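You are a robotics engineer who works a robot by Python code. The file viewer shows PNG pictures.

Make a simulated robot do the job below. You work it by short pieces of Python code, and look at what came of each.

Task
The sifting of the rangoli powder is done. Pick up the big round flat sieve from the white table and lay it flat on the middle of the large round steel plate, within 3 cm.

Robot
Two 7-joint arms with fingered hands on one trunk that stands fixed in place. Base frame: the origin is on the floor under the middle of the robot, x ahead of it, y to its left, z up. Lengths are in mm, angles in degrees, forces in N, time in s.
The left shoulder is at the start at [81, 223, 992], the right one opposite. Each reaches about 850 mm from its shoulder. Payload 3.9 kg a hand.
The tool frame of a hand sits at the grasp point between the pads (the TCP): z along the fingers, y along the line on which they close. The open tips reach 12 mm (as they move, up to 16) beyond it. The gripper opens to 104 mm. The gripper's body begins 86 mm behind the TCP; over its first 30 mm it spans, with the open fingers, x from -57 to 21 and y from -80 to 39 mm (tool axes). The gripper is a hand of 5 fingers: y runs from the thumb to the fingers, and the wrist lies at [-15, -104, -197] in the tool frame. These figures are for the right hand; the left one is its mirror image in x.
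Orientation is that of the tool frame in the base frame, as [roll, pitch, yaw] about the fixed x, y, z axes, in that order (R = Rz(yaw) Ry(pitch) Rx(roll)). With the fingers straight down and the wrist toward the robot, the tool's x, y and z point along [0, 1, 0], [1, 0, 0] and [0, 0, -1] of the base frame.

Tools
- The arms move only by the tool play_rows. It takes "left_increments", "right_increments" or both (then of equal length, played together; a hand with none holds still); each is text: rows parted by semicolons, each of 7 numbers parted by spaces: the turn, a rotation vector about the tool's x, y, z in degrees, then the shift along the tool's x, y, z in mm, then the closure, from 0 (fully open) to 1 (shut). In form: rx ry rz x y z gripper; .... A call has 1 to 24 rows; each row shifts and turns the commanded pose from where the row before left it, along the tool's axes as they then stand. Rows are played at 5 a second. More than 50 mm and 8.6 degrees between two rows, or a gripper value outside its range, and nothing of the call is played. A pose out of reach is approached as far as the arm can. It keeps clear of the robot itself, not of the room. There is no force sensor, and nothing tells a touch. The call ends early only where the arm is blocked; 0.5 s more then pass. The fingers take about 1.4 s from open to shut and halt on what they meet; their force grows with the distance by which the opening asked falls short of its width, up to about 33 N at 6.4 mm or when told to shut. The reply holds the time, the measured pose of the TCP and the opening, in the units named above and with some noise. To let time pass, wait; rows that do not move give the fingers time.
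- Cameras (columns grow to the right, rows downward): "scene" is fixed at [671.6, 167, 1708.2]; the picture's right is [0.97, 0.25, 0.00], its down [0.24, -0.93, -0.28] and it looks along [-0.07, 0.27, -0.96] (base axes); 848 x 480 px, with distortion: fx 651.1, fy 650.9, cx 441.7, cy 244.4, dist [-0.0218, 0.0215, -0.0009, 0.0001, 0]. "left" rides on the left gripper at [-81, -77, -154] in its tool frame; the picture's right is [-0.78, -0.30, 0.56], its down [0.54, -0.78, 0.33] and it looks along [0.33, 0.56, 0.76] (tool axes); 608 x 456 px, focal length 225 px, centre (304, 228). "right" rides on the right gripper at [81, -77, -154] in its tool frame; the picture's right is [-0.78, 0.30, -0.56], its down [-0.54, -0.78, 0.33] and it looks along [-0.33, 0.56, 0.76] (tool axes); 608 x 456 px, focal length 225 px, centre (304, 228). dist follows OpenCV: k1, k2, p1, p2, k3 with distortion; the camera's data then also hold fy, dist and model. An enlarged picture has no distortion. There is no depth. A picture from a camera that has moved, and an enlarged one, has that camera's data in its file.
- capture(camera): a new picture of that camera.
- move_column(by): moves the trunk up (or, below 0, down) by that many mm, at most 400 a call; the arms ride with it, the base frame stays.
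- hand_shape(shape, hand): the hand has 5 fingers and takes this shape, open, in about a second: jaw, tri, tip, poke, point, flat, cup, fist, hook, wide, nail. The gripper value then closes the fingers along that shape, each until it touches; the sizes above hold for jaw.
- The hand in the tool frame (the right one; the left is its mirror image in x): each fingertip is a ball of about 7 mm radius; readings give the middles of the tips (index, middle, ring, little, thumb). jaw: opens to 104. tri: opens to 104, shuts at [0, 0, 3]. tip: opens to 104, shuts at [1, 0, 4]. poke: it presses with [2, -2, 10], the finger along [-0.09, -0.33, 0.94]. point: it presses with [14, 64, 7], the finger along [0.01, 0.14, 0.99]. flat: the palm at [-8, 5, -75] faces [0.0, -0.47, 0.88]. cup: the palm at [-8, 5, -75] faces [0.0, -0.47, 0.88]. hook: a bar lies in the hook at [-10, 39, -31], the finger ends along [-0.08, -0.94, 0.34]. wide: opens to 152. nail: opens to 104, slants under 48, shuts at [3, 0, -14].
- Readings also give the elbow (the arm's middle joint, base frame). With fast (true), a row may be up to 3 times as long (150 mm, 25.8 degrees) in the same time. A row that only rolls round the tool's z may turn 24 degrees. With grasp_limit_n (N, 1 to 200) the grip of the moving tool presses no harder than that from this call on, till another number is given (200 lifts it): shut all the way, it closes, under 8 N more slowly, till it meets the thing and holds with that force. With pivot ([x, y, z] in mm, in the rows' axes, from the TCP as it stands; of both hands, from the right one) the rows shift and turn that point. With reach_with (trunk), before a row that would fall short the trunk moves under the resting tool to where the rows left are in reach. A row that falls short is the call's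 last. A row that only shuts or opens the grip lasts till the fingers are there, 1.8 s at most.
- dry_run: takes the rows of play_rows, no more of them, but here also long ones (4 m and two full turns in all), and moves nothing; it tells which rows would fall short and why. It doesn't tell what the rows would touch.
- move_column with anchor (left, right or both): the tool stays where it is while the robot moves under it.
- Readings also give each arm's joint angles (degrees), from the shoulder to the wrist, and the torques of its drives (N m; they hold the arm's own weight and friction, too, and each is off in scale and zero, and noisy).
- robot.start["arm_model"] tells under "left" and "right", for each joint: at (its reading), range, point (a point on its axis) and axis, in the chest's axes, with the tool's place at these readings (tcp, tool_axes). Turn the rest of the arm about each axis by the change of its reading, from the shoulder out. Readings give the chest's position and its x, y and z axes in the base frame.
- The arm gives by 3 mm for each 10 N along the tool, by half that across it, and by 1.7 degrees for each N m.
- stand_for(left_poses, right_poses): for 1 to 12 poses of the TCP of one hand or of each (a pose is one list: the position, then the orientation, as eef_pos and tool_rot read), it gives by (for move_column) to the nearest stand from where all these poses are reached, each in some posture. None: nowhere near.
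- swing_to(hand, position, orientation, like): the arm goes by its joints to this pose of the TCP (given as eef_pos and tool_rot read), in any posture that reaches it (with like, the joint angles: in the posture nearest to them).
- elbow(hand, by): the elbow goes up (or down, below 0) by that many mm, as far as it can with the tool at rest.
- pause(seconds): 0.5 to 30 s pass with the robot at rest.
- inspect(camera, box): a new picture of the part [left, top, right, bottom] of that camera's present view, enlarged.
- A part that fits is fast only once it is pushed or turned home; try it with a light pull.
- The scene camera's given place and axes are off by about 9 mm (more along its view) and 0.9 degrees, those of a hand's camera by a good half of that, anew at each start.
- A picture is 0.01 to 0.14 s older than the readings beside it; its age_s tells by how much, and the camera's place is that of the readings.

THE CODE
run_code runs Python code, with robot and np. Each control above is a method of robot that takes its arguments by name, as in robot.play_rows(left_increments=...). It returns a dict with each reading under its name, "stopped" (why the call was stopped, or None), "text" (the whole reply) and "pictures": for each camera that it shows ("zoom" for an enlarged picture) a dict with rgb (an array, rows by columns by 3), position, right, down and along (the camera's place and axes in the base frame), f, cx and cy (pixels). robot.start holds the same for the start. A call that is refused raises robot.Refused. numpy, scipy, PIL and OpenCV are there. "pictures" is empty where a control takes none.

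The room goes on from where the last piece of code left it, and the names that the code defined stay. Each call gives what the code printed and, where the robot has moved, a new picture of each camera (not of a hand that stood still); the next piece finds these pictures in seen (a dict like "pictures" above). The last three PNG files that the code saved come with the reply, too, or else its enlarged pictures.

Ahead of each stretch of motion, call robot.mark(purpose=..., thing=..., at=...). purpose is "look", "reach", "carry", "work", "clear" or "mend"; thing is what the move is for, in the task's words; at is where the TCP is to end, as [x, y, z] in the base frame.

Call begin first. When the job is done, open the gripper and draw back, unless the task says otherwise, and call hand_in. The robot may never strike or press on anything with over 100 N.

Request:
begin()

```text
The code runs in /workdir/runs/start0.
clock: 0.0
left_eef_pos: [411.1, 449.0, 1012.5]
left_tool_rot: [-179.9, 0.1, 90.2]
left_width: 103.3
left_shape: jaw
left_fingertips: [[-6.0, 57.9, 3.5], [10.8, 58.7, 4.2], [28.5, 60.6, -0.5], [43.9, 57.4, -19.2], [0.4, -58.7, 2.0]]
left_joint angles: [39.7, 92.2, 17.4, 110.2, 94.0, -94.6, 20.9]
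left_joint torques: [5.45, 12.83, 5.29, -1.65, -0.26, 0.71, 0.2]
left_elbow: [87.9, 548.4, 1017.7]
right_eef_pos: [432.3, 57.8, 1038.5]
right_tool_rot: [180.0, 0.1, 90.0]
right_width: 103.6
right_shape: jaw
right_fingertips: [[6.4, 58.5, 2.5], [-11.7, 58.6, 4.0], [-28.0, 59.0, 0.2], [-43.1, 56.4, -18.8], [-0.1, -58.5, 1.7]]
right_joint angles: [131.1, 7.2, -70.4, 100.2, -97.3, 109.5, -90.0]
right_joint torques: [13.08, 2.06, 5.24, -3.0, -0.85, -0.01, 0.03]
right_elbow: [367.9, -246.9, 1143.3]
trunk travel left (down, up): [-125.0, 266.0]
chest position: [43.0, 3.4, 1001.4]
chest axes: [[0.9682, -0.0002, -0.2503], [-0.0004, 1.0, -0.0023], [0.2503, 0.0023, 0.9682]]
at 0 s; pictures: scene, right, left
```

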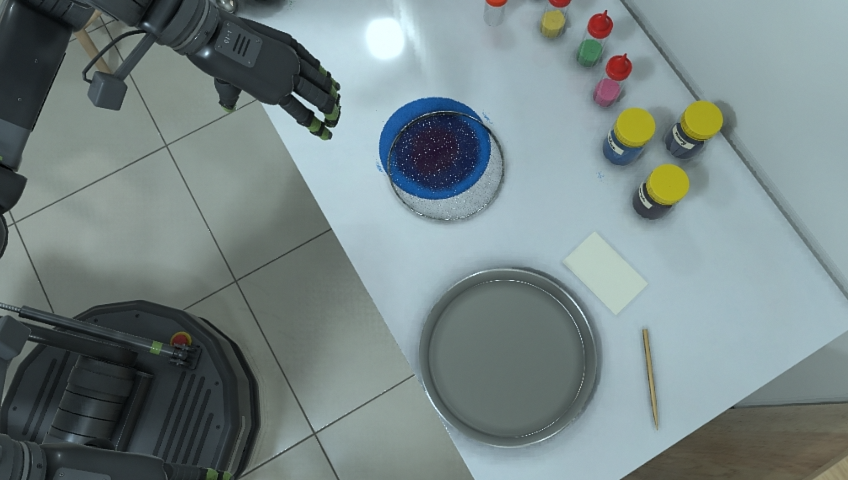

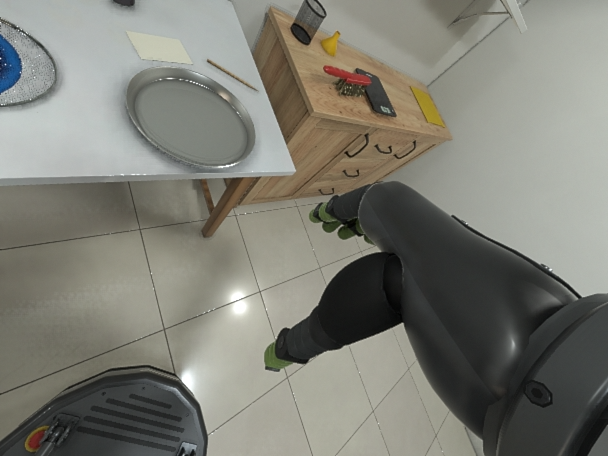

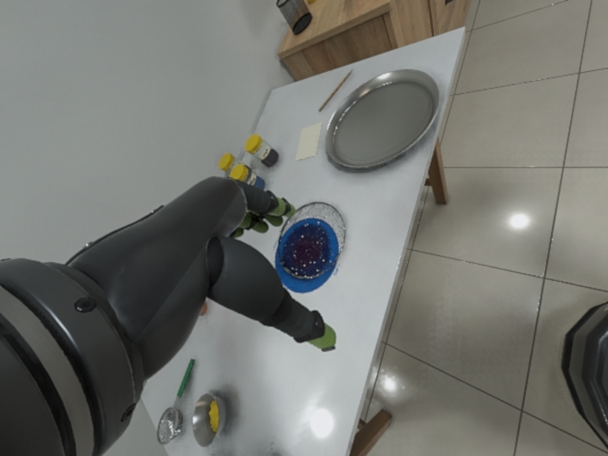

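```python
print(robot.start.keys())
for k,v in robot.start['pictures'].items():
    print(k,{a:b for a,b in v.items() if a!='rgb'})
r1=robot.inspect(camera="scene",box=[360,80,530,240])
r2=robot.inspect(camera="left",box=[255,185,365,305])
r3=robot.inspect(camera="right",box=[0,0,130,130])
print(r1['text'])
```

```text
dict_keys(['stopped', 'text', 'clock', 'left_eef_pos', 'left_tool_rot', 'left_width', 'left_shape', 'left_fingertips', 'left_joint angles', 'left_joint torques', 'left_elbow', 'right_eef_pos', 'right_tool_rot', 'right_width', 'right_shape', 'right_fingertips', 'right_joint angles', 'right_joint torques', 'right_elbow', 'trunk travel left (down, up)', 'chest position', 'chest axes', 'pictures', 'arm_model'])
scene {'position': array([ 671.6,  167. , 1708.2]), 'right': array([0.9672, 0.2541, 0.    ]), 'down': array([ 0.2442, -0.9292, -0.2774]), 'along': array([-0.0705,  0.2683, -0.9608]), 'f': 651.1, 'cx': 441.7, 'cy': 244.4, 'fy': 650.9, 'dist': array([-0.0218,  0.0215, -0.0009,  0.0001,  0.    ]), 'model': 'radial', 'age_s': 0.041}
right {'position': array([ 355.8,  140.5, 1193. ]), 'right': array([ 0.2982, -0.7759,  0.556 ]), 'down': array([-0.7765, -0.5359, -0.3314]), 'along': array([ 0.5551, -0.3329, -0.7623]), 'f': 225.2, 'cx': 304.0, 'cy': 228.0, 'age_s': 0.04}
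left {'position': array([ 334.1,  367.1, 1166.9]), 'right': array([-0.2961, -0.7764, -0.5563]), 'down': array([-0.777 ,  0.5346, -0.3325]), 'along': array([ 0.5555,  0.3338, -0.7615]), 'f': 225.2, 'cx': 304.0, 'cy': 228.0, 'age_s': 0.051}
3.01 times; it has an f, cx and cy of its own
at 0 s; pictures: 002_zoom.png, 003_zoom.png, 004_zoom.png
```

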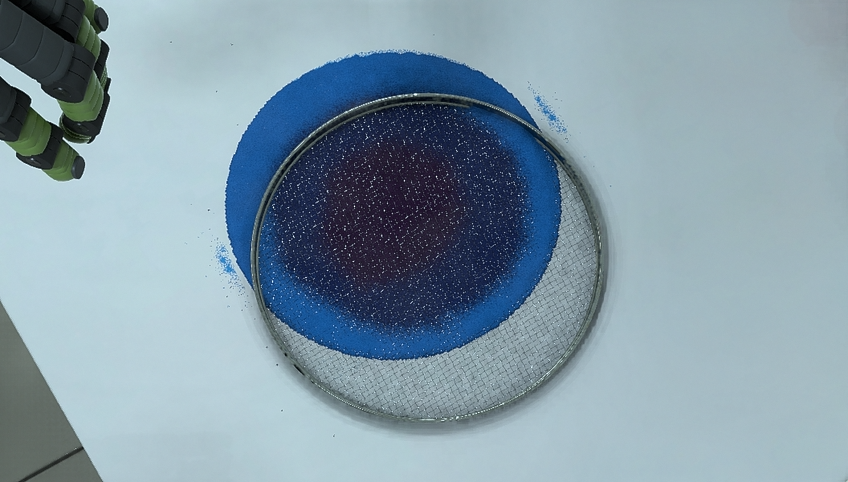

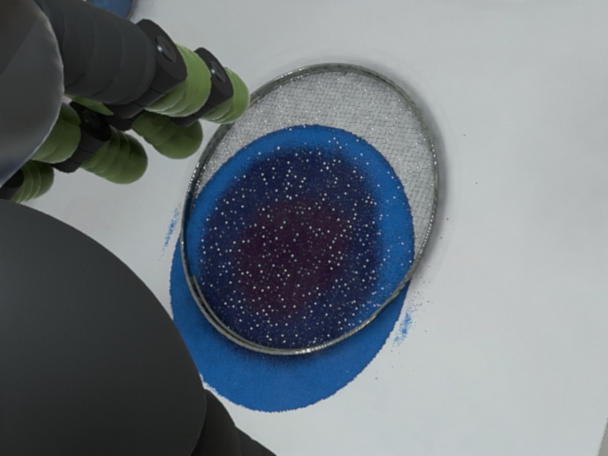

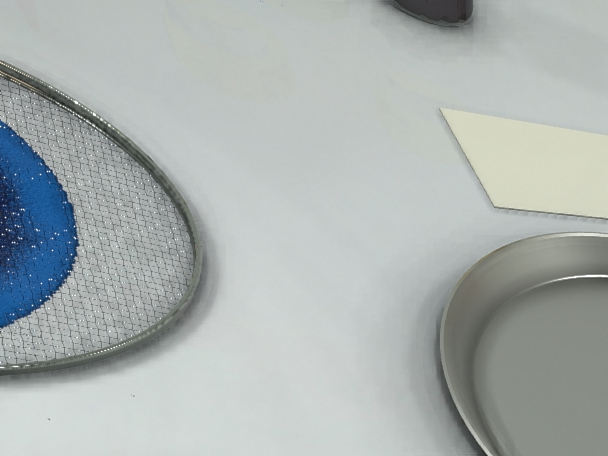

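```python
import cv2, pickle
from PIL import Image
Z={}
Z['s_sieve']=robot.inspect(camera="scene",box=[375,100,520,230])['pictures']['zoom']
Z['s_plate']=robot.inspect(camera="scene",box=[405,255,615,460])['pictures']['zoom']
Z['l_sieve']=robot.inspect(camera="left",box=[270,195,355,290])['pictures']['zoom']
for k,v in Z.items():
    print(k,v['rgb'].shape,{a:b for a,b in v.items() if a!='rgb'})
```

```text
s_sieve (482, 848, 3) {'position': array([ 671.6,  167. , 1708.2]), 'right': array([0.9672, 0.2541, 0.    ]), 'down': array([ 0.2442, -0.9292, -0.2774]), 'along': array([-0.0705,  0.2683, -0.9608]), 'f': 2410.1, 'cx': 402.5, 'cy': 534.9, 'age_s': 0.041}
s_plate (482, 848, 3) {'position': array([ 671.6,  167. , 1708.2]), 'right': array([0.9672, 0.2541, 0.    ]), 'down': array([ 0.2442, -0.9292, -0.2774]), 'along': array([-0.0705,  0.2683, -0.9608]), 'f': 1523.0, 'cx': 263.5, 'cy': -24.8, 'age_s': 0.041}
l_sieve (456, 608, 3) {'position': array([ 334.1,  367.1, 1166.9]), 'right': array([-0.2961, -0.7764, -0.5563]), 'down': array([-0.777 ,  0.5346, -0.3325]), 'along': array([ 0.5555,  0.3338, -0.7615]), 'f': 1080.9, 'cx': 263.2, 'cy': 158.4, 'age_s': 0.051}
at 0 s; pictures: 005_zoom.png, 006_zoom.png, 007_zoom.png
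```

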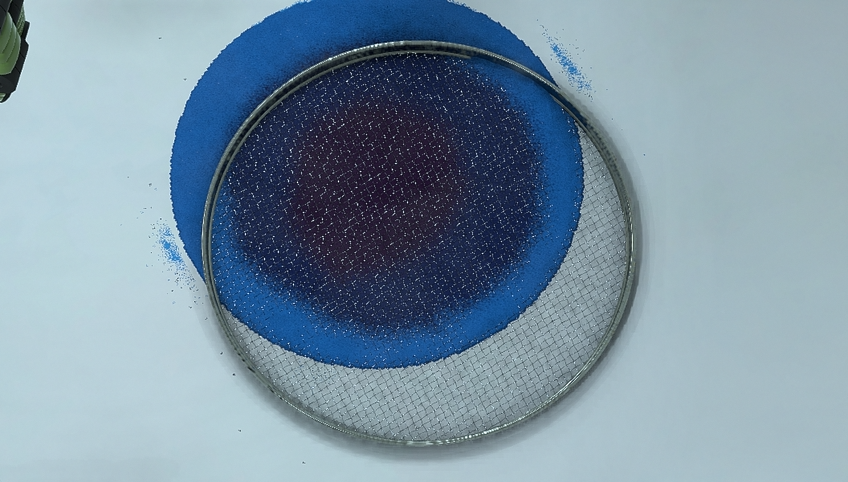

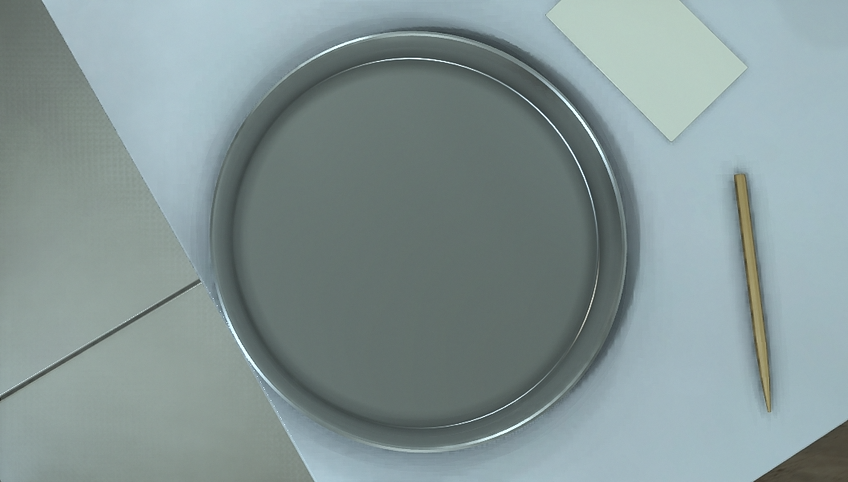

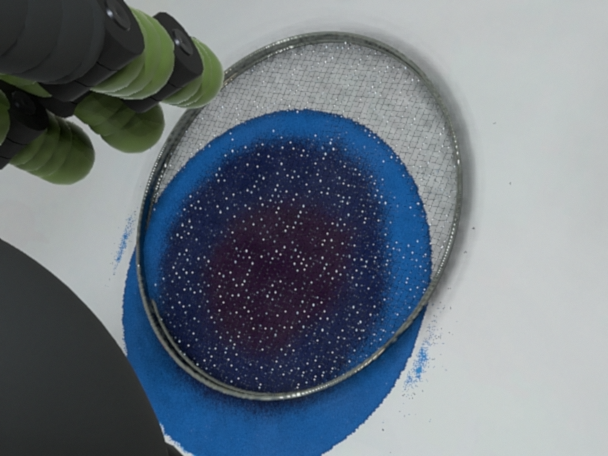

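```python
Z['s_card']=robot.inspect(camera="scene",box=[540,220,690,330])['pictures']['zoom']
Z['l_card']=robot.inspect(camera="left",box=[280,60,450,185])['pictures']['zoom']
Z['r_card']=robot.inspect(camera="right",box=[110,20,310,190])['pictures']['zoom']
for k in ['s_card','l_card','r_card']:
    v=Z[k];print(k,v['rgb'].shape,{a:b for a,b in v.items() if a in('f','cx','cy')})
```

```text
s_card (482, 848, 3) {'f': 2841.9, 'cx': -334.2, 'cy': 106.5}
l_card (456, 608, 3) {'f': 805.4, 'cx': 85.8, 'cy': 605.3}
r_card (456, 608, 3) {'f': 604.0, 'cx': 556.1, 'cy': 557.9}
at 0 s; pictures: 008_zoom.png, 009_zoom.png, 010_zoom.png
```

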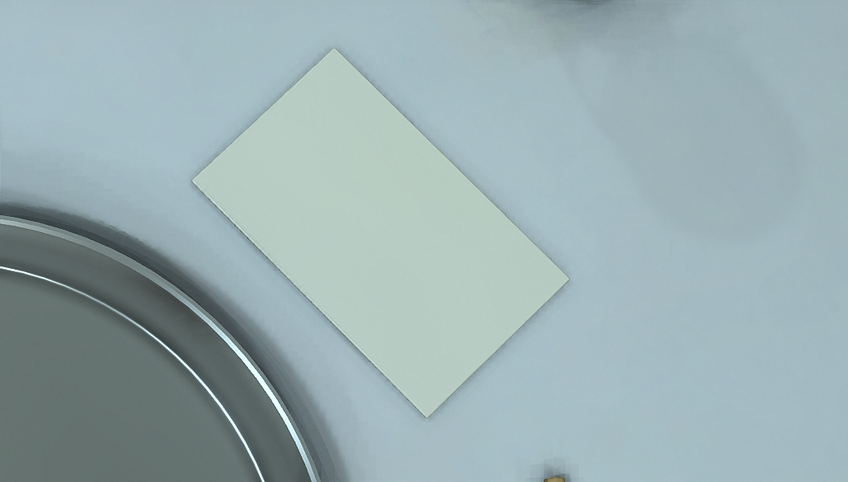

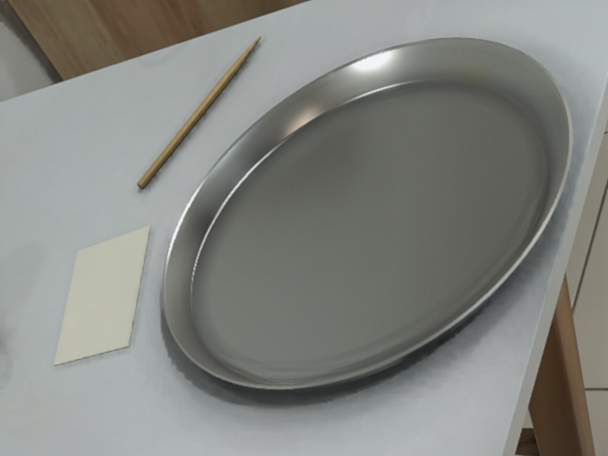

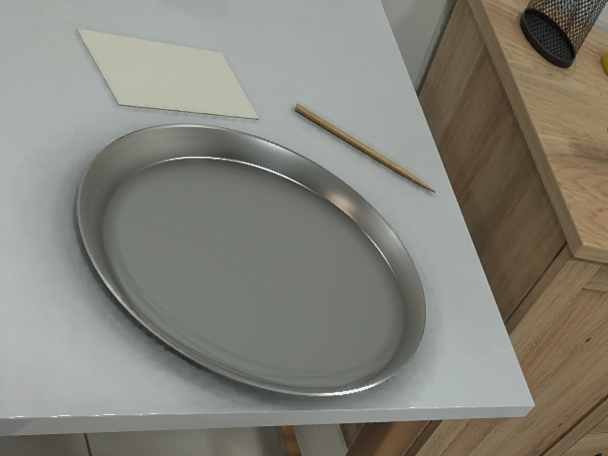

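```python
def ray(p,u,v):
    if 'dist' in p and p.get('dist') is not None:
        K=np.array([[p['f'],0,p['cx']],[0,p.get('fy',p['f']),p['cy']],[0,0,1]])
        x,y=cv2.undistortPoints(np.array([[[u,v]]],float),K,np.array(p['dist']))[0,0]
    else:
        x=(u-p['cx'])/p['f'];y=(v-p['cy'])/p['f']
    d=np.array(p['along'])+x*np.array(p['right'])+y*np.array(p['down'])
    return np.array(p['position'],float),d/np.linalg.norm(d)
def tri(obs):
    A=np.zeros((3,3));b=np.zeros(3);rs=[]
    for p,u,v in obs:
        o,d=ray(p,u,v);M=np.eye(3)-np.outer(d,d);A+=M;b+=M@o;rs.append((o,M))
    X=np.linalg.solve(A,b)
    return X.round(1),[round(float(np.linalg.norm(M@(X-o))),1) for o,M in rs]
def onz(p,u,v,z):
    o,d=ray(p,u,v);return o+d*(z-o[2])/d[2]
def proj(p,X):
    X=np.atleast_2d(X)-p['position']
    z=X@p['along'];x=X@p['right']/z;y=X@p['down']/z
    if 'dist' in p and p.get('dist') is not None:
        k1,k2,p1,p2,k3=p['dist'];r2=x*x+y*y;s=1+k1*r2+k2*r2*r2+k3*r2**3
        x,y=x*s+2*p1*x*y+p2*(r2+2*x*x),y*s+p1*(r2+2*y*y)+2*p2*x*y
    return np.stack([p['cx']+p['f']*x,p['cy']+p.get('fy',p['f'])*y],1)
S,L,R_=Z['s_card'],Z['l_card'],Z['r_card']
pts=[((334,48),(54,364.5),(77,29)),((192,181),(129,346),(120,104)),((427,417),(150,226),(259,118.5)),((570,279),(78,251),(220,52))]
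for s,l,r in pts:
    print(tri([(S,*s),(L,*l),(R_,*r)]),'LR',tri([(L,*l),(R_,*r)]),'SL',tri([(S,*s),(L,*l)]),'SR',tri([(S,*s),(R_,*r)]))
print(tri([(Z['s_plate'],770,411),(L,260,37),(R_,435,191)]),tri([(L,260,37),(R_,435,191)]))
s0=robot.start['pictures']
print('corner',tri([(s0['left'],465,27),(R_,534,405)]))
print('powder spots',tri([(Z['s_sieve'],170,250),(Z['l_sieve'],421,358)]),tri([(Z['s_sieve'],571,68),(Z['l_sieve'],123,243)]))
```

```text
(array([822. , 496.6, 772.2]), [10.2, 5.2, 7.5]) LR (array([824.7, 492.5, 769.3]), [3.8, 3.8]) SL (array([818.4, 497. , 781.6]), [6.4, 6.4]) SR (array([825. , 503.1, 762.8]), [7.8, 7.8])
(array([784.2, 438.6, 773.1]), [9.2, 4.0, 7.4]) LR (array([790.4, 436.2, 767.2]), [3.4, 3.4]) SL (array([780.8, 439.9, 781.9]), [5.3, 5.3]) SR (array([786.4, 443.1, 765.2]), [7.6, 7.6])
(array([875.9, 380.9, 772. ]), [7.9, 3.0, 7.0]) LR (array([885.6, 379. , 764.4]), [3.1, 3.1]) SL (array([872.5, 383. , 779.1]), [4.1, 4.1]) SR (array([878. , 383.4, 766. ]), [7.0, 7.0])
(array([913.7, 438.9, 771.2]), [8.4, 4.1, 6.2]) LR (array([916.1, 435.4, 768.8]), [3.1, 3.1]) SL (array([910.4, 440. , 778.5]), [5.2, 5.2]) SR (array([917. , 443.4, 763.8]), [6.5, 6.5])
(array([960.3, 239.2, 774.8]), [5.8, 2.0, 6.4]) (array([976.6, 235.8, 764.2]), [2.4, 2.4])
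corner (array([824.8,  34.6, 754.8]), [3.2, 3.2])
powder spots (array([483.9, 503.7, 803.1]), [7.7, 7.7]) (array([622. , 633.1, 782.5]), [8.6, 8.6])
at 0 s; pictures: none, as the robot has not moved
```

```python
Z['s_top']=robot.inspect(camera="scene",box=[405,100,485,145])['pictures']['zoom']
Z['r_sv']=robot.inspect(camera="right",box=[0,40,76,116])['pictures']['zoom']
Z['l_sv2']=robot.inspect(camera="left",box=[272,235,348,292])['pictures']['zoom']
for k in ['s_top','r_sv','l_sv2']:
    v=Z[k];print(k,v['rgb'].shape,{a:b for a,b in v.items() if a in('f','cx','cy')})
```

```text
s_top (482, 848, 3) {'f': 6890.6, 'cx': 389.1, 'cy': 1531.6}
r_sv (456, 608, 3) {'f': 1351.1, 'cx': 1824.0, 'cy': 1128.0}
l_sv2 (456, 608, 3) {'f': 1801.4, 'cx': 256.0, 'cy': -56.0}
at 0 s; pictures: 011_zoom.png, 012_zoom.png, 013_zoom.png
```

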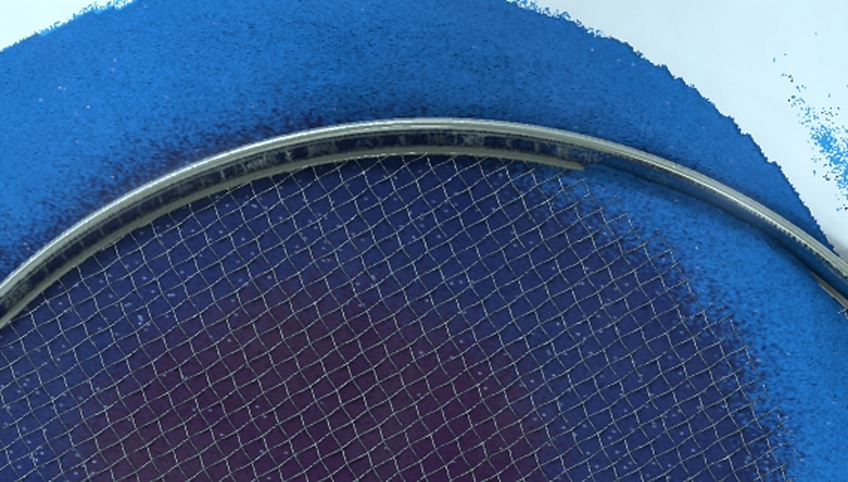

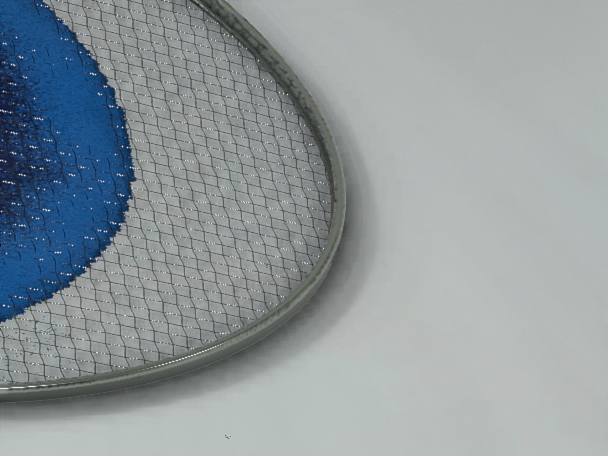

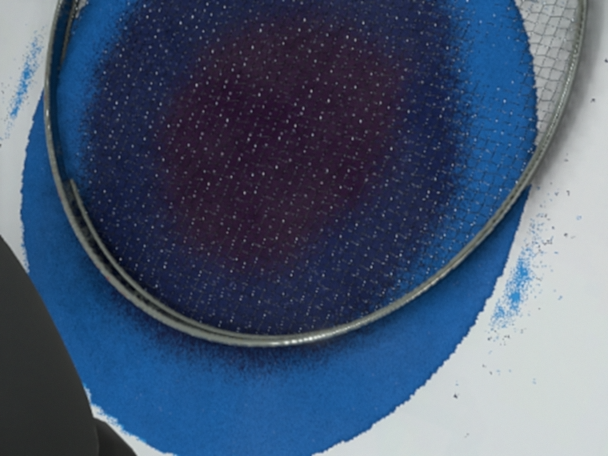

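```python
import json
am=robot.start['arm_model']
print(json.dumps(am['left'],default=lambda a:np.array(a).tolist()))
Z['s_hand']=robot.inspect(camera="scene",box=[200,30,370,150])['pictures']['zoom']
Z['l_thumb']=robot.inspect(camera="left",box=[280,290,356,366])['pictures']['zoom']
Z['l_fing']=robot.inspect(camera="left",box=[225,180,305,245])['pictures']['zoom']
for k in ['s_hand','l_thumb','l_fing']:
    v=Z[k];print(k,v['rgb'].shape,{a:b for a,b in v.items() if a in('f','cx','cy')})
from scipy.spatial.transform import Rotation as Rot
def RT(r,h='left'):
    return Rot.from_euler('xyz',r[h+'_tool_rot'],degrees=True).as_matrix(),np.array(r[h+'_eef_pos'],float)
Rl,pl=RT(robot.start)
tips=np.array(robot.start['left_fingertips'])@Rl.T+pl
print(tips)
for k in ['s_hand','l_thumb','l_fing']: print(k,proj(Z[k],tips).round(0).tolist())
```

```text
{"at": [39.71, 92.25, 17.4, 110.21, 93.96, -94.57, 20.91], "range": [[-66.0, 170.0], [-23.0, 147.0], [-147.0, 147.0], [2.0, 144.0], [-164.0, 164.0], [-115.0, 115.0], [-172.0, 172.0]], "point": [[38.2, 151.3, 0.7], [38.2, 220.8, 0.8], [35.7, 319.0, 4.0], [40.6, 547.8, 28.2], [94.0, 531.9, 109.9], [200.4, 458.3, 269.7], [243.4, 458.5, 235.5]], "axis": [[0.0006, -1.0, -0.0022], [0.7683, -0.001, 0.6401], [0.0257, -0.9991, -0.0323], [0.84, 0.0391, -0.5412], [-0.5174, 0.3577, -0.7774], [-0.2208, -0.9335, -0.2826], [-0.7829, -0.0031, 0.6222]], "slides": [false, false, false, false, false, false, false], "tcp": [351.0, 444.1, 104.9], "tool_axes": [[-0.0014, 1.0, 0.0033], [0.968, 0.0005, 0.2508], [0.2508, 0.0036, -0.968]]}
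s_hand (482, 848, 3) {'f': 2599.1, 'cx': 1051.3, 'cy': 858.6}
l_thumb (456, 608, 3) {'f': 1351.1, 'cx': 220.0, 'cy': -372.0}
l_fing (456, 608, 3) {'f': 1579.7, 'cx': 577.6, 'cy': 336.7}
[[ 469.01441627  443.1958478  1008.90942827]
 [ 469.75454987  459.99728396 1008.17871263]
 [ 471.60092535  477.71200722 1012.84448988]
 [ 468.37971725  493.13348094 1031.5231399 ]
 [ 352.39557169  449.19177202 1010.60175858]]
s_hand [[621.0, 475.0], [641.0, 426.0], [663.0, 367.0], [658.0, 288.0], [250.0, 363.0]]
l_thumb [[152.0, -443.0], [77.0, -390.0], [-20.0, -351.0], [-163.0, -322.0], [374.0, 332.0]]
l_fing [[498.0, 254.0], [411.0, 316.0], [297.0, 361.0], [130.0, 395.0], [757.0, 1160.0]]
at 0 s; pictures: 014_zoom.png, 015_zoom.png, 016_zoom.png
```

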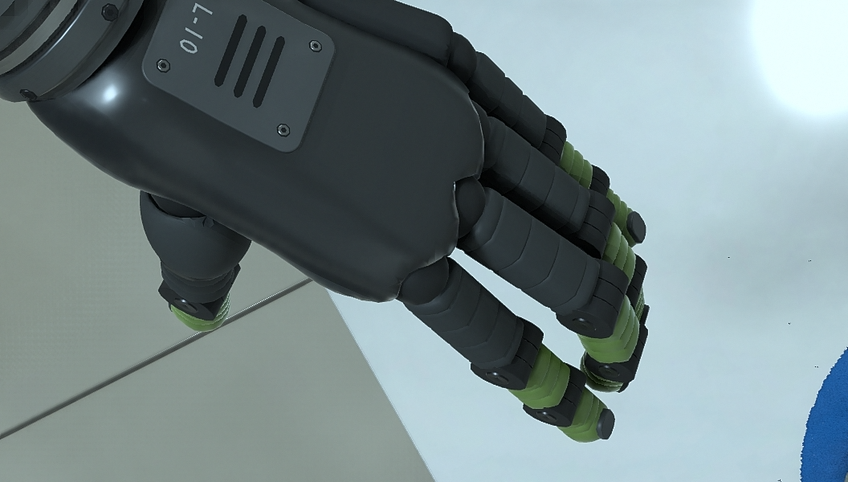

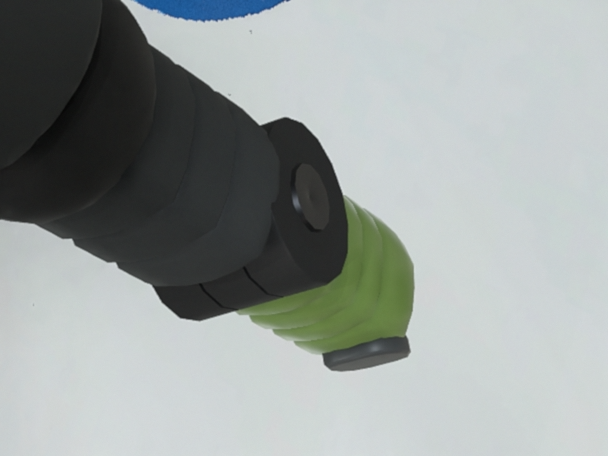

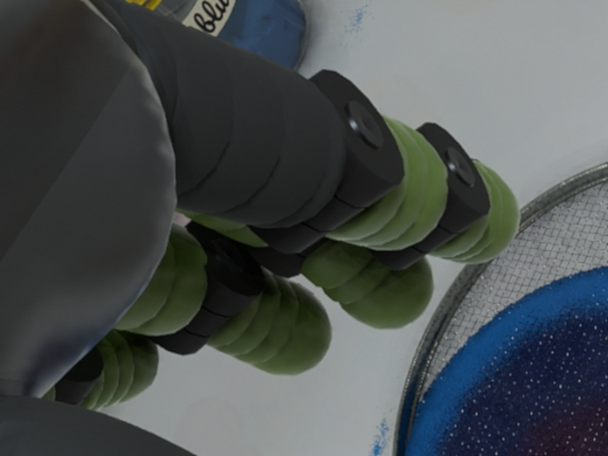

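```python
Z['r_thumb']=robot.inspect(camera="right",box=[245,310,335,385])['pictures']['zoom']
Z['r_fing']=robot.inspect(camera="right",box=[298,185,378,250])['pictures']['zoom']
Z['l_corner']=robot.inspect(camera="left",box=[400,10,500,110])['pictures']['zoom']
for k in ['r_thumb','r_fing','l_corner']:
    v=Z[k];print(k,v['rgb'].shape,{a:b for a,b in v.items() if a in('f','cx','cy')})
Rr,pr=RT(robot.start,'right')
tipsR=np.array(robot.start['right_fingertips'])@Rr.T+pr
for k in ['r_thumb','r_fing']: print(k,proj(Z[k],tipsR).round(0).tolist())
```

```text
r_thumb (456, 608, 3) {'f': 1369.1, 'cx': 389.1, 'cy': -498.6}
r_fing (456, 608, 3) {'f': 1579.7, 'cx': 65.5, 'cy': 301.7}
l_corner (456, 608, 3) {'f': 1026.8, 'cx': -361.8, 'cy': 994.1}
r_thumb [[465.0, -573.0], [542.0, -509.0], [629.0, -467.0], [775.0, -441.0], [238.0, 220.0]]
r_fing [[153.0, 216.0], [242.0, 289.0], [342.0, 339.0], [511.0, 368.0], [-108.0, 1130.0]]
at 0 s; pictures: 017_zoom.png, 018_zoom.png, 019_zoom.png
```

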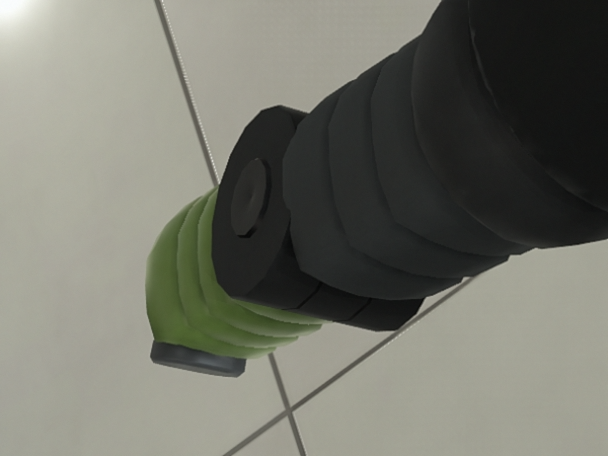

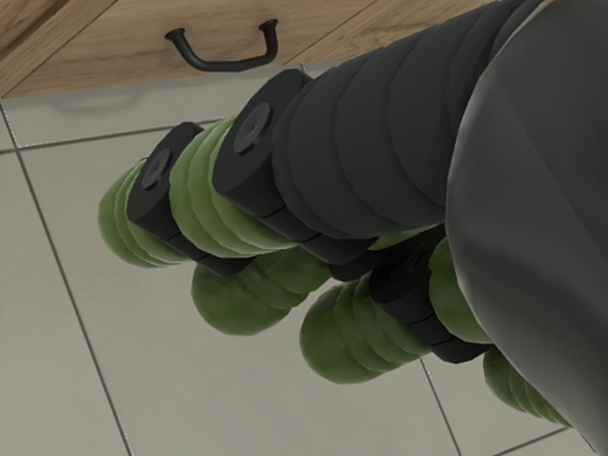

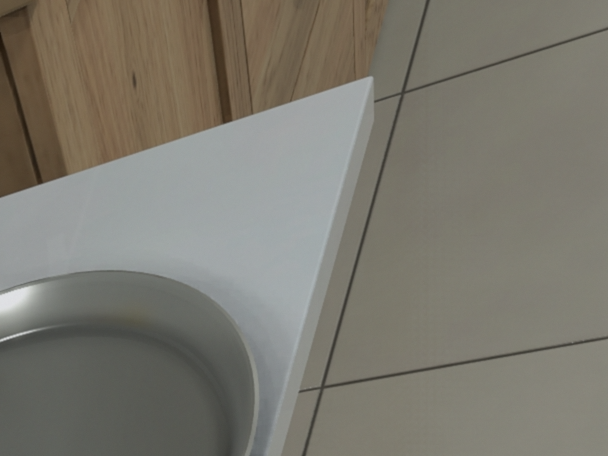

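```python
for nm,p,pp in [('s',s0['scene'],[(167,146),(237,280),(315,433)]),('r',s0['right'],[(140,229),(163,329),(261,291),(237,216)]),('rt',Z['r_thumb'],[(290,410)]),('rf',Z['r_fing'],[(17,149)]),('l',s0['left'],[(543,280),(523,410),(563,168)]),('lc',Z['l_corner'],[(403,93),(323,387)])]:
    for u,v in pp: print(nm,(u,v),onz(p,u,v,0).round(0))
Z['s_floor']=robot.inspect(camera="scene",box=[140,120,340,450])['pictures']['zoom']
Z['l_floor']=robot.inspect(camera="left",box=[480,150,600,430])['pictures']['zoom']
Z['r_floor']=robot.inspect(camera="right",box=[120,190,300,345])['pictures']['zoom']
for k in ['s_floor','l_floor','r_floor']:
    v=Z[k];print(k,v['rgb'].shape,{a:b for a,b in v.items() if a in('f','cx','cy')})
```

```text
s (167, 146) [-290.  728.    0.]
s (237, 280) [ 38. 407.   0.]
s (315, 433) [363.  83.   0.]
r (140, 229) [697. 375.   0.]
r (163, 329) [375.  58.   0.]
r (261, 291) [ 704. -275.    0.]
r (237, 216) [1021.   44.    0.]
rt (290, 410) [ 377. -597.    0.]
rf (17, 149) [1347. -270.    0.]
l (543, 280) [385.  68.   0.]
l (523, 410) [ 66. 375.   0.]
l (563, 168) [ 709. -257.    0.]
lc (403, 93) [1676. -575.    0.]
lc (323, 387) [1353. -256.    0.]
s_floor (482, 848, 3) {'f': 945.6, 'cx': 648.0, 'cy': 181.1}
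l_floor (456, 608, 3) {'f': 366.7, 'cx': 112.9, 'cy': 127.0}
r_floor (456, 608, 3) {'f': 662.5, 'cx': 580.5, 'cy': 111.8}
at 0 s; pictures: 020_zoom.png, 021_zoom.png, 022_zoom.png
```

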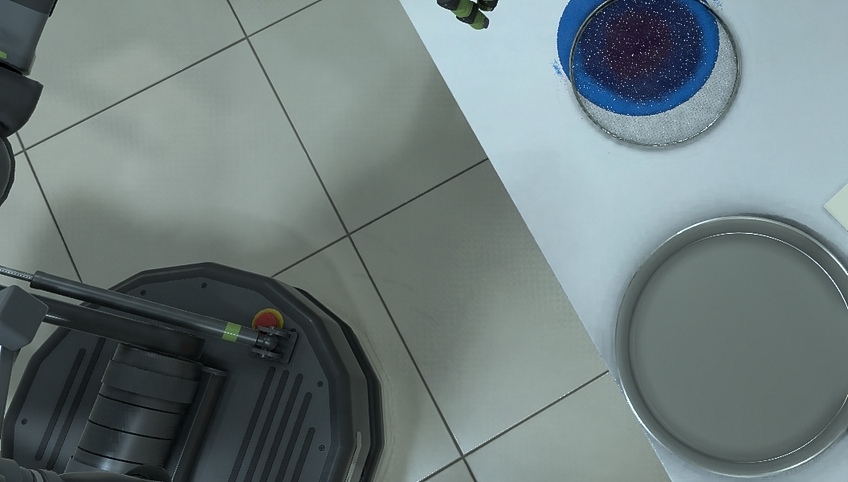

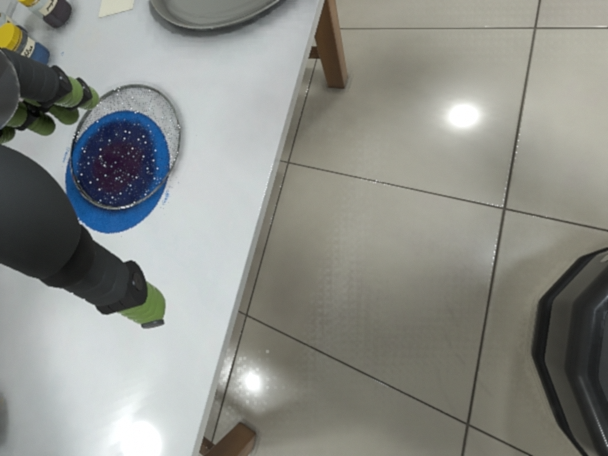

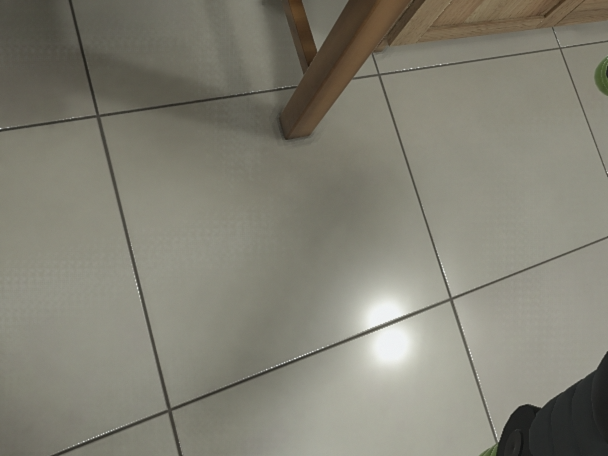

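```python
from scipy.optimize import least_squares
def corr(p,c):
    # c: rotvec(deg) about cam axes, shift (mm) in cam axes
    A=np.stack([p['right'],p['down'],p['along']],1)
    U,_,Vt=np.linalg.svd(A);A=U@Vt
    B=A@Rot.from_rotvec(c[:3],degrees=True).as_matrix()
    q=dict(p);q['position']=np.array(p['position'])+A@c[3:6];q['right'],q['down'],q['along']=B.T
    return q
camof=lambda k:k[0]
# floor crossings: (pic,u,v,i,j) ; X=o+i*a+j*b
floor=[('s_floor',247,37,0,-2),('s_floor',348.5,233.5,0,-1),('s_floor',463,457,0,0),('s_floor',22,151,-1,-2),
('l_floor',504,208,0,0),('l_floor',467.5,424.5,0,-1),('l_floor',535.5,28,0,1),('l_floor',288,162.5,1,0),('l_floor',246,315,1,-1),('l_corner',403,93,1,3),('l_corner',323,387,1,2),
('r_floor',98.5,115.5,1,0),('r_floor',169,409,0,0),('r_floor',451,298.5,0,1),('r_floor',379,74.5,1,1),('r_floor',560,48,1,2),('r_thumb',290,410,-1,1),('r_fing',17,149,1,2)]
for k,u,v,i,j in floor: print(k,onz(Z[k],u,v,0).round(0)[:2],np.array([375,65])+i*np.array([323,317])+j*np.array([325,-321]))
```

```text
s_floor [-291.  729.] [-275  707]
s_floor [ 36. 406.] [ 50 386]
s_floor [363.  81.] [375  65]
s_floor [-618.  400.] [-598  390]
l_floor [390.  60.] [375  65]
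l_floor [ 66. 380.] [ 50 386]
l_floor [ 711. -260.] [ 700 -256]
l_floor [707. 383.] [698 382]
l_floor [385. 703.] [373 703]
l_corner [1676. -575.] [1673 -581]
l_corner [1353. -256.] [1348 -260]
r_floor [697. 374.] [698 382]
r_floor [376.  54.] [375  65]
r_floor [ 700. -271.] [ 700 -256]
r_floor [1020.   53.] [1023   61]
r_floor [1346. -270.] [1348 -260]
r_thumb [ 377. -597.] [ 377 -573]
r_fing [1347. -270.] [1348 -260]
at 0 s; pictures: none, as the robot has not moved
```

```python
tabpts={ 'c1':[('s_card',334,48),('l_card',54,364.5),('r_card',77,29)],
'c2':[('s_card',192,181),('l_card',129,346),('r_card',120,104)],
'c3':[('s_card',427,417),('l_card',150,226),('r_card',259,118.5)],
'c4':[('s_card',570,279),('l_card',78,251),('r_card',220,52)],
'corner':[('l_corner',372,76),('r_card',534,405)]}
freepts={'tip':[('s_plate',770,411),('l_card',260,37),('r_card',435,191)],
 'butt':[('s_plate',741,174),('l_card',141,185),('r_card',297,108)]}
known=[('s_hand',585,420,tips[0]),('s_hand',203,308,tips[4]),
 ('l_fing',468,212,tips[0]),('l_fing',380,277,tips[1]),('l_fing',280,324,tips[2]),('l_thumb',350,288,tips[4]),
 ('r_fing',148,217,tipsR[0]),('r_fing',242,285,tipsR[1]),('r_fing',350,332,tipsR[2]),('r_thumb',211,293,tipsR[4])]
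# front edge of the table (top)
edge=[('s_floor',400,0),('s_floor',488,158),('s_floor',672,481),('s_plate',42,0),('s_plate',314,481),('s_hand',326,289),('s_hand',434,481),('l_floor',322,0),('l_floor',193,455),('r_card',2,418),('l_corner',269,455)]
sv=[('s_sieve',415,44),('s_sieve',205,240),('s_sieve',633,245),('s_sieve',430,443),('s_sieve',280,91),('s_sieve',565,93),('s_top',420,125),('s_top',100,217),('s_top',750,195),
    ('l_sv2',280,343),('l_sv2',48,110),('l_sv2',120,283),('l_sv2',450,269),('l_sieve',325,35),('l_sieve',460,180),('r_sv',342,200),('r_sv',30,388),('r_sv',200,352),('r_sv',270,54)]
pl_=[('s_plate',410,33),('s_plate',213,235),('s_plate',625,245),('s_plate',430,450),('s_plate',570,103),('s_plate',232,335),('l_card',163,290),('l_card',275,387),('l_card',571,135),('l_card',455,39),('l_card',480,303),('r_card',180,125),('r_card',78,205),('r_card',330,393),('r_card',425,310)]
def unpack(x):
    d={'cam':{'s':x[0:6],'l':x[6:12],'r':x[12:18]},'grid':x[18:22],'zt':x[22],'edge':x[23:25],'sv':x[25:29],'pl':x[29:33]}
    i=33;d['tp']={};d['fp']={}
    for k in tabpts: d['tp'][k]=np.r_[x[i:i+2],x[22]];i+=2
    for k in freepts: d['fp'][k]=x[i:i+3];i+=3
    return d
def perp(p,u,v,X):
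    o,dd=ray(p,u,v);w=X-o;e=w-dd*(w@dd);return e,np.linalg.norm(w)
def res(x,verbose=False):
    d=unpack(x);P={k:corr(Z[k],d['cam'][k[0]]) for k in Z};r=[]
    for c,(sr,st) in {'s':(0.55,5.5),'l':(0.35,3.5),'r':(0.35,3.5)}.items():
        r+=list(d['cam'][c][:3]/sr)+list(d['cam'][c][3:]/st)
    ox,oy,s,th=d['grid'];a=s*np.array([np.cos(th),np.sin(th)]);b=np.array([a[1],-a[0]])
    def add(k,u,v,X,px=1.0,mm=0.2,tag=''):
        e,dist=perp(P[k],u,v,X);sg=np.hypot(px*dist/P[k]['f'],mm);r.extend(e/sg)
        if verbose: print(tag,k,round(np.linalg.norm(e),1),round(sg,1))
    for k,u,v,i,j in floor: add(k,u,v,np.r_[np.array([ox,oy])+i*a+j*b,0],tag='floor')
    for n,ob in tabpts.items():
        for k,u,v in ob: add(k,u,v,d['tp'][n]+[0,0,0.7*(n!='corner')],tag=n,mm=0.3)
    for n,ob in freepts.items():
        for k,u,v in ob: add(k,u,v,d['fp'][n],px=1.5,tag=n)
    for k,u,v,X in known: add(k,u,v,X,px=4,mm=1.0,tag='tip')
    n=np.array([np.cos(d['edge'][0]),np.sin(d['edge'][0])])
    for k,u,v in edge:
        e=onz(P[k],u,v,d['zt'])[:2]@n-d['edge'][1];r.append(e/2.0)
        if verbose: print('edge',k,round(e,1))
    for nm,ob in (('sv',sv),('pl',pl_)):
        c=d[nm]
        for k,u,v in ob:
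            e=np.linalg.norm(onz(P[k],u,v,c[2])[:2]-c[:2])-c[3];r.append(e/(0.7 if nm=='sv' else 1.0))
            if verbose: print(nm,k,round(e,1))
    return np.array(r)
x0=np.r_[np.zeros(18),375,65,455,np.pi/4,768,np.pi/4,620,565,560,778,88,770,280,790,130,822,496,784,438,876,380,913,439,824,34,960,239,772,940,350,772]
sol=least_squares(res,x0,loss='soft_l1',x_scale='jac')
D=unpack(sol.x);res(sol.x,True)
cov=np.linalg.inv(sol.jac.T@sol.jac);sd=np.sqrt(np.diag(cov))
np.set_printoptions(suppress=True,precision=2)
print(D);print('sd zt',sd[22],'sv',sd[25:29],'pl',sd[29:33],sol.cost, np.degrees(D['edge'][0]))
```

```text
floor s_floor 1.8 2.1
floor s_floor 1.6 1.9
floor s_floor 0.6 1.8
floor s_floor 3.0 2.3
floor l_floor 0.9 3.3
floor l_floor 0.5 3.3
floor l_floor 0.8 3.8
floor l_floor 1.2 3.3
floor l_floor 0.4 3.3
floor l_corner 0.2 2.0
floor l_corner 0.7 1.6
floor r_floor 0.5 1.9
floor r_floor 1.7 1.8
floor r_floor 0.5 2.0
floor r_floor 0.8 2.1
floor r_floor 0.4 2.4
floor r_thumb 0.3 1.0
floor r_fing 0.3 1.0
c1 s_card 0.1 0.5
c1 l_card 0.4 0.9
c1 r_card 0.2 1.2
c2 s_card 0.0 0.5
c2 l_card 0.3 0.8
c2 r_card 0.7 1.2
c3 s_card 0.1 0.5
c3 l_card 0.7 0.9
c3 r_card 0.5 1.2
c4 s_card 0.1 0.5
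c4 l_card 0.1 0.9
c4 r_card 1.2 1.3
corner l_corner 0.2 0.8
corner r_card 0.4 1.1
tip s_plate 0.1 1.0
tip l_card 0.3 1.5
tip r_card 0.2 1.9
butt s_plate 0.7 1.0
butt l_card 0.7 1.4
butt r_card 0.9 1.9
tip s_hand 0.6 1.5
tip s_hand 1.0 1.6
tip l_fing 0.8 1.1
tip l_fing 1.1 1.2
tip l_fing 0.7 1.2
tip l_thumb 1.2 1.1
tip r_fing 0.4 1.1
tip r_fing 0.7 1.1
tip r_fing 1.2 1.1
tip r_thumb 2.3 1.1
edge s_floor 1.2
edge s_floor -0.2
edge s_floor 0.6
edge s_plate 0.4
edge s_plate 0.1
edge s_hand 0.2
edge s_hand -0.0
edge l_floor -2.0
edge l_floor -0.9
edge r_card -0.2
edge l_corner 0.4
sv s_sieve -0.5
sv s_sieve 0.2
sv s_sieve -0.5
sv s_sieve 0.1
sv s_sieve -0.1
sv s_sieve 1.0
sv s_top -0.0
sv s_top 0.3
sv s_top 1.4
sv l_sv2 -0.2
sv l_sv2 0.1
sv l_sv2 -0.9
sv l_sv2 0.0
sv l_sieve -0.1
sv l_sieve 0.2
sv r_sv 0.4
sv r_sv 0.1
sv r_sv -0.3
sv r_sv -0.5
pl s_plate -0.2
pl s_plate -0.6
pl s_plate -0.2
pl s_plate -0.1
pl s_plate 0.2
pl s_plate 2.3
pl l_card 0.5
pl l_card -0.1
pl l_card -0.3
pl l_card -0.0
pl l_card 0.2
pl r_card -0.7
pl r_card 0.5
pl r_card -0.6
pl r_card 0.4
{'cam': {'s': array([-0.93,  0.2 ,  0.1 ,  5.92,  2.24, 10.85]), 'l': array([ 0.19,  0.1 ,  0.17,  3.16,  6.22, -1.36]), 'r': array([ 0.15, -0.47,  0.36,  2.75,  0.28,  9.72])}, 'grid': array([381.46,  59.68, 453.39,   0.79]), 'zt': np.float64(759.160683137713), 'edge': array([  0.79, 599.73]), 'sv': array([590.84, 540.8 , 762.64,  89.1 ]), 'pl': array([746.99, 279.37, 779.25, 123.33]), 'tp': {'c1': array([833.01, 494.21, 759.16]), 'c2': array([795.32, 435.83, 759.16]), 'c3': array([887.41, 376.57, 759.16]), 'c4': array([925.34, 434.81, 759.16]), 'corner': array([814.59,  36.21, 759.16])}, 'fp': {'tip': array([972.51, 232.85, 762.91]), 'butt': array([931.87, 366.25, 762.39])}}
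sd zt 1.9971032015153114 sv [1.5  1.38 2.   0.46] pl [2.07 1.22 1.97 0.59] 22.7338169978574 45.01108239511871
at 0 s; pictures: none, as the robot has not moved
```

```python
P={k:corr(Z[k],D['cam'][k[0]]) for k in Z}
c=D['sv']
def prof(k,az,span=(-14,14),z=None,n=281):
    z=D['zt'] if z is None else z
    rr=np.linspace(c[3]+span[0],c[3]+span[1],n)
    out=[]
    for a in az:
        X=np.stack([c[0]+rr*np.cos(np.radians(a)),c[1]+rr*np.sin(np.radians(a)),np.full(n,z)],1)
        uv=proj(P[k],X).astype(np.float32)
        out.append(cv2.remap(P[k]['rgb'],uv[None,:,0],uv[None,:,1],cv2.INTER_CUBIC)[0])
    return np.array(out)
az=np.arange(-180,180,0.4)
ims=[prof(k,az).transpose(1,0,2) for k in ['s_sieve','l_sieve','r_sv']]
im=np.concatenate(ims,0).copy()
for j in range(3):
    for t in range(0,281,50): cv2.line(im,(0,j*281+t-10),(8,j*281+t-10),(255,0,0),1)
for a in range(-180,180,30): cv2.putText(im,str(a),(int((a+180)/0.4),12),0,0.4,(255,255,0),1)
Image.fromarray(im).save('polar.png')
for k in ['s_sieve','l_sieve','r_sv']:
    w=np.array([c[0],c[1],D['zt']])-P[k]['position'];print(k,np.degrees(np.arctan2(w[1],w[0])),np.hypot(*w[:2])/-w[2])
```

```text
s_sieve 103.07486005348319 0.4065595303832812
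l_sieve 33.35355491584669 0.7783175545749365
r_sv 60.56026119466646 1.0891370485181977
at 0 s; pictures: polar.png
```

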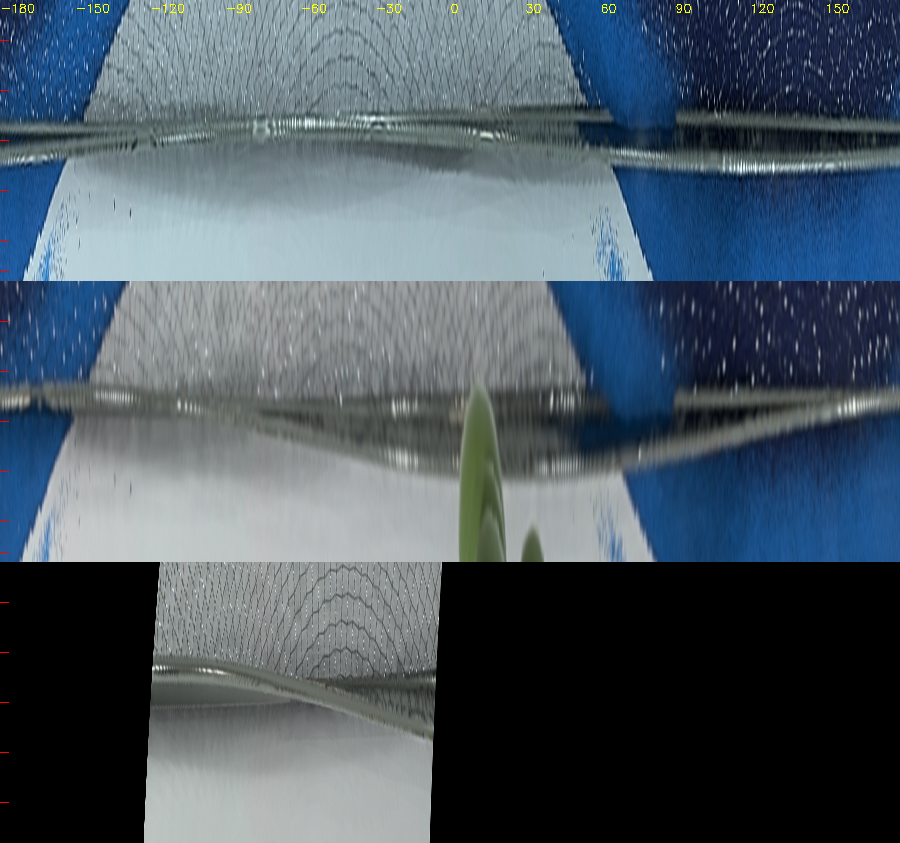

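```python
from scipy.spatial.transform import Slerp
def Rdown(az,tilt=0.0):
    # tool z down, tool y along base azimuth az; tilt about tool x
    a=np.radians(az);y=np.array([np.cos(a),np.sin(a),0]);z=np.array([0,0,-1.]);x=np.cross(y,z)
    return np.stack([x,y,z],1)@Rot.from_euler('x',tilt,degrees=True).as_matrix()
cmd={'R':Rl.copy(),'p':pl.copy(),'g':0.0}
def rows_from(poses,start=None):
    R,p=(cmd['R'],cmd['p']) if start is None else start
    out=[]
    for R2,p2,g in poses:
        w=Rot.from_matrix(R.T@R2).as_rotvec(degrees=True);d=R.T@(np.array(p2)-p)
        out.append(' '.join('%.3f'%t for t in [*w,*d,g]));R,p=R2,np.array(p2,float)
    return '; '.join(out)
def ease(n):
    t=np.arange(1,n+1)/n;return t*t*(3-2*t)
def path(R2,p2,g2,n,via=None,start=None):
    R,p,g=(cmd['R'],cmd['p'],cmd['g']) if start is None else start
    sl=Slerp([0,1],Rot.from_matrix([R,R2]));out=[];p2=np.array(p2,float)
    ctrl=[p]+[np.array(v,float) for v in (via or [])]+[p2]
    for s in ease(n):
        q=list(ctrl)
        while len(q)>1: q=[(1-s)*a+s*b for a,b in zip(q[:-1],q[1:])]
        out.append((sl(min(s,1)).as_matrix(),q[0],g+(g2-g)*s))
    return out
def show(r):
    for k in ['stopped','clock','left_eef_pos','left_tool_rot','left_width','left_shape','left_fingertips','left_joint angles','left_joint torques','left_elbow','chest position']: print(k,r.get(k))
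def play(poses,**kw):
    global last
    r=robot.play_rows(left_increments=rows_from(poses),**kw)
    cmd['R'],cmd['p'],cmd['g']=poses[-1][0],np.array(poses[-1][1],float),poses[-1][2]
    last=r;show(r);print('cmd',cmd['p'].round(1),cmd['g']);return r
zt=D['zt'];sc=D['sv'][:2];pc=D['pl'][:2]
AZ=-120;u=np.array([np.cos(np.radians(AZ)),np.sin(np.radians(AZ))])
gp=sc+88.5*u;Rg=Rdown(AZ+180)
hover=np.r_[gp,zt+30];print(hover)
pp=path(Rg,hover,0.75,14,via=[np.r_[gp,zt+130]])
print(robot.dry_run(left_increments=rows_from(pp))['text'])
for a2 in (60,30):
    u2=-np.array([np.cos(np.radians(a2)),np.sin(np.radians(a2))])
    print(robot.dry_run(left_increments=rows_from([(Rg,hover,.75),(Rg,np.r_[gp,zt-8],.75),(Rg,np.r_[gp,zt+70],1),(Rdown(a2),np.r_[pc+88.5*u2,zt+70],1),(Rdown(a2),np.r_[pc+88.5*u2,zt-8],1)]))['text'])
```

```text
[546.59 464.16 789.16]
every row is in reach
left fingertips at the last pose, as now bent (base frame): [[581.0, 510.0, 788.0], [566.0, 519.0, 787.0], [552.0, 528.0, 791.0], [538.0, 533.0, 810.0], [517.0, 411.0, 788.0]]
left hand would fall short: row 4, 5 (row 4: joint 1, 2 at its end (1 is at the shoulder); short by 84.0 mm and 0.0 degrees; another posture of the arm reaches the last pose; with reach_with the robot looks for a place from which the rows are in reach)
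left fingertips at the last pose, as now bent (base frame): [[736.0, 248.0, 749.0], [722.0, 258.0, 748.0], [708.0, 267.0, 752.0], [693.0, 272.0, 771.0], [672.0, 150.0, 750.0]]
every row is in reach
left fingertips at the last pose, as now bent (base frame): [[723.0, 257.0, 749.0], [715.0, 272.0, 748.0], [708.0, 288.0, 752.0], [697.0, 299.0, 771.0], [618.0, 204.0, 750.0]]
at 0 s; pictures: scene
```

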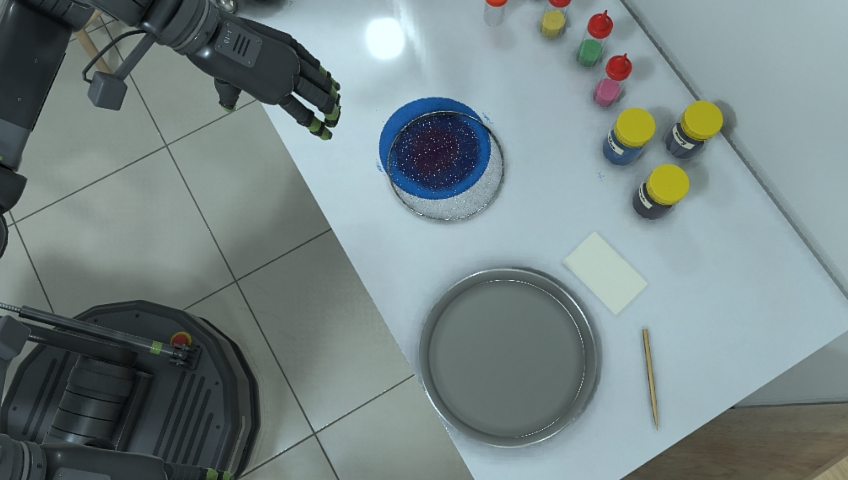

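```python
robot.mark(purpose="reach",thing="big round flat sieve",at=[float(gp[0]),float(gp[1]),float(zt)])
r=robot.hand_shape(shape="nail",hand="left");show(r)
hover=np.r_[gp,zt+28]
pp=path(Rg,hover,0.76,14,via=[np.r_[gp,zt+130]])
r=play(pp)
```

```text
stopped None
clock 0.9
left_eef_pos [411.6, 448.8, 1013.0]
left_tool_rot [-179.9, 0.1, 90.1]
left_width 103.0
left_shape nail
left_fingertips [[-1.3, 58.1, 3.1], [8.7, -4.2, -42.4], [25.2, -7.1, -52.0], [36.9, -7.8, -56.4], [0.4, -58.7, 2.0]]
left_joint angles [39.5, 92.6, 17.3, 110.1, 94.2, -94.3, 20.9]
left_joint torques [4.98, 12.86, 4.96, -1.55, -0.22, 0.83, 0.18]
left_elbow [89.6, 550.3, 1018.3]
chest position [43.1, 3.4, 1001.4]
stopped None
clock 5.0
left_eef_pos [545.5, 461.7, 788.1]
left_tool_rot [-179.9, 0.2, 149.7]
left_width 24.8
left_shape nail
left_fingertips [[-2.0, 19.8, -14.3], [9.0, -4.3, -47.2], [25.9, -6.6, -54.9], [35.1, -8.5, -61.6], [-2.6, -19.5, -15.5]]
left_joint angles [-27.1, 127.8, 20.2, 102.6, 72.3, -63.5, 106.7]
left_joint torques [11.85, 8.01, 5.07, -2.66, -0.51, -0.29, 0.15]
left_elbow [231.7, 476.6, 1130.6]
chest position [45.7, 1.6, 1001.7]
cmd [546.6 464.2 787.2] 0.76
at 5 s; pictures: scene, left
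```

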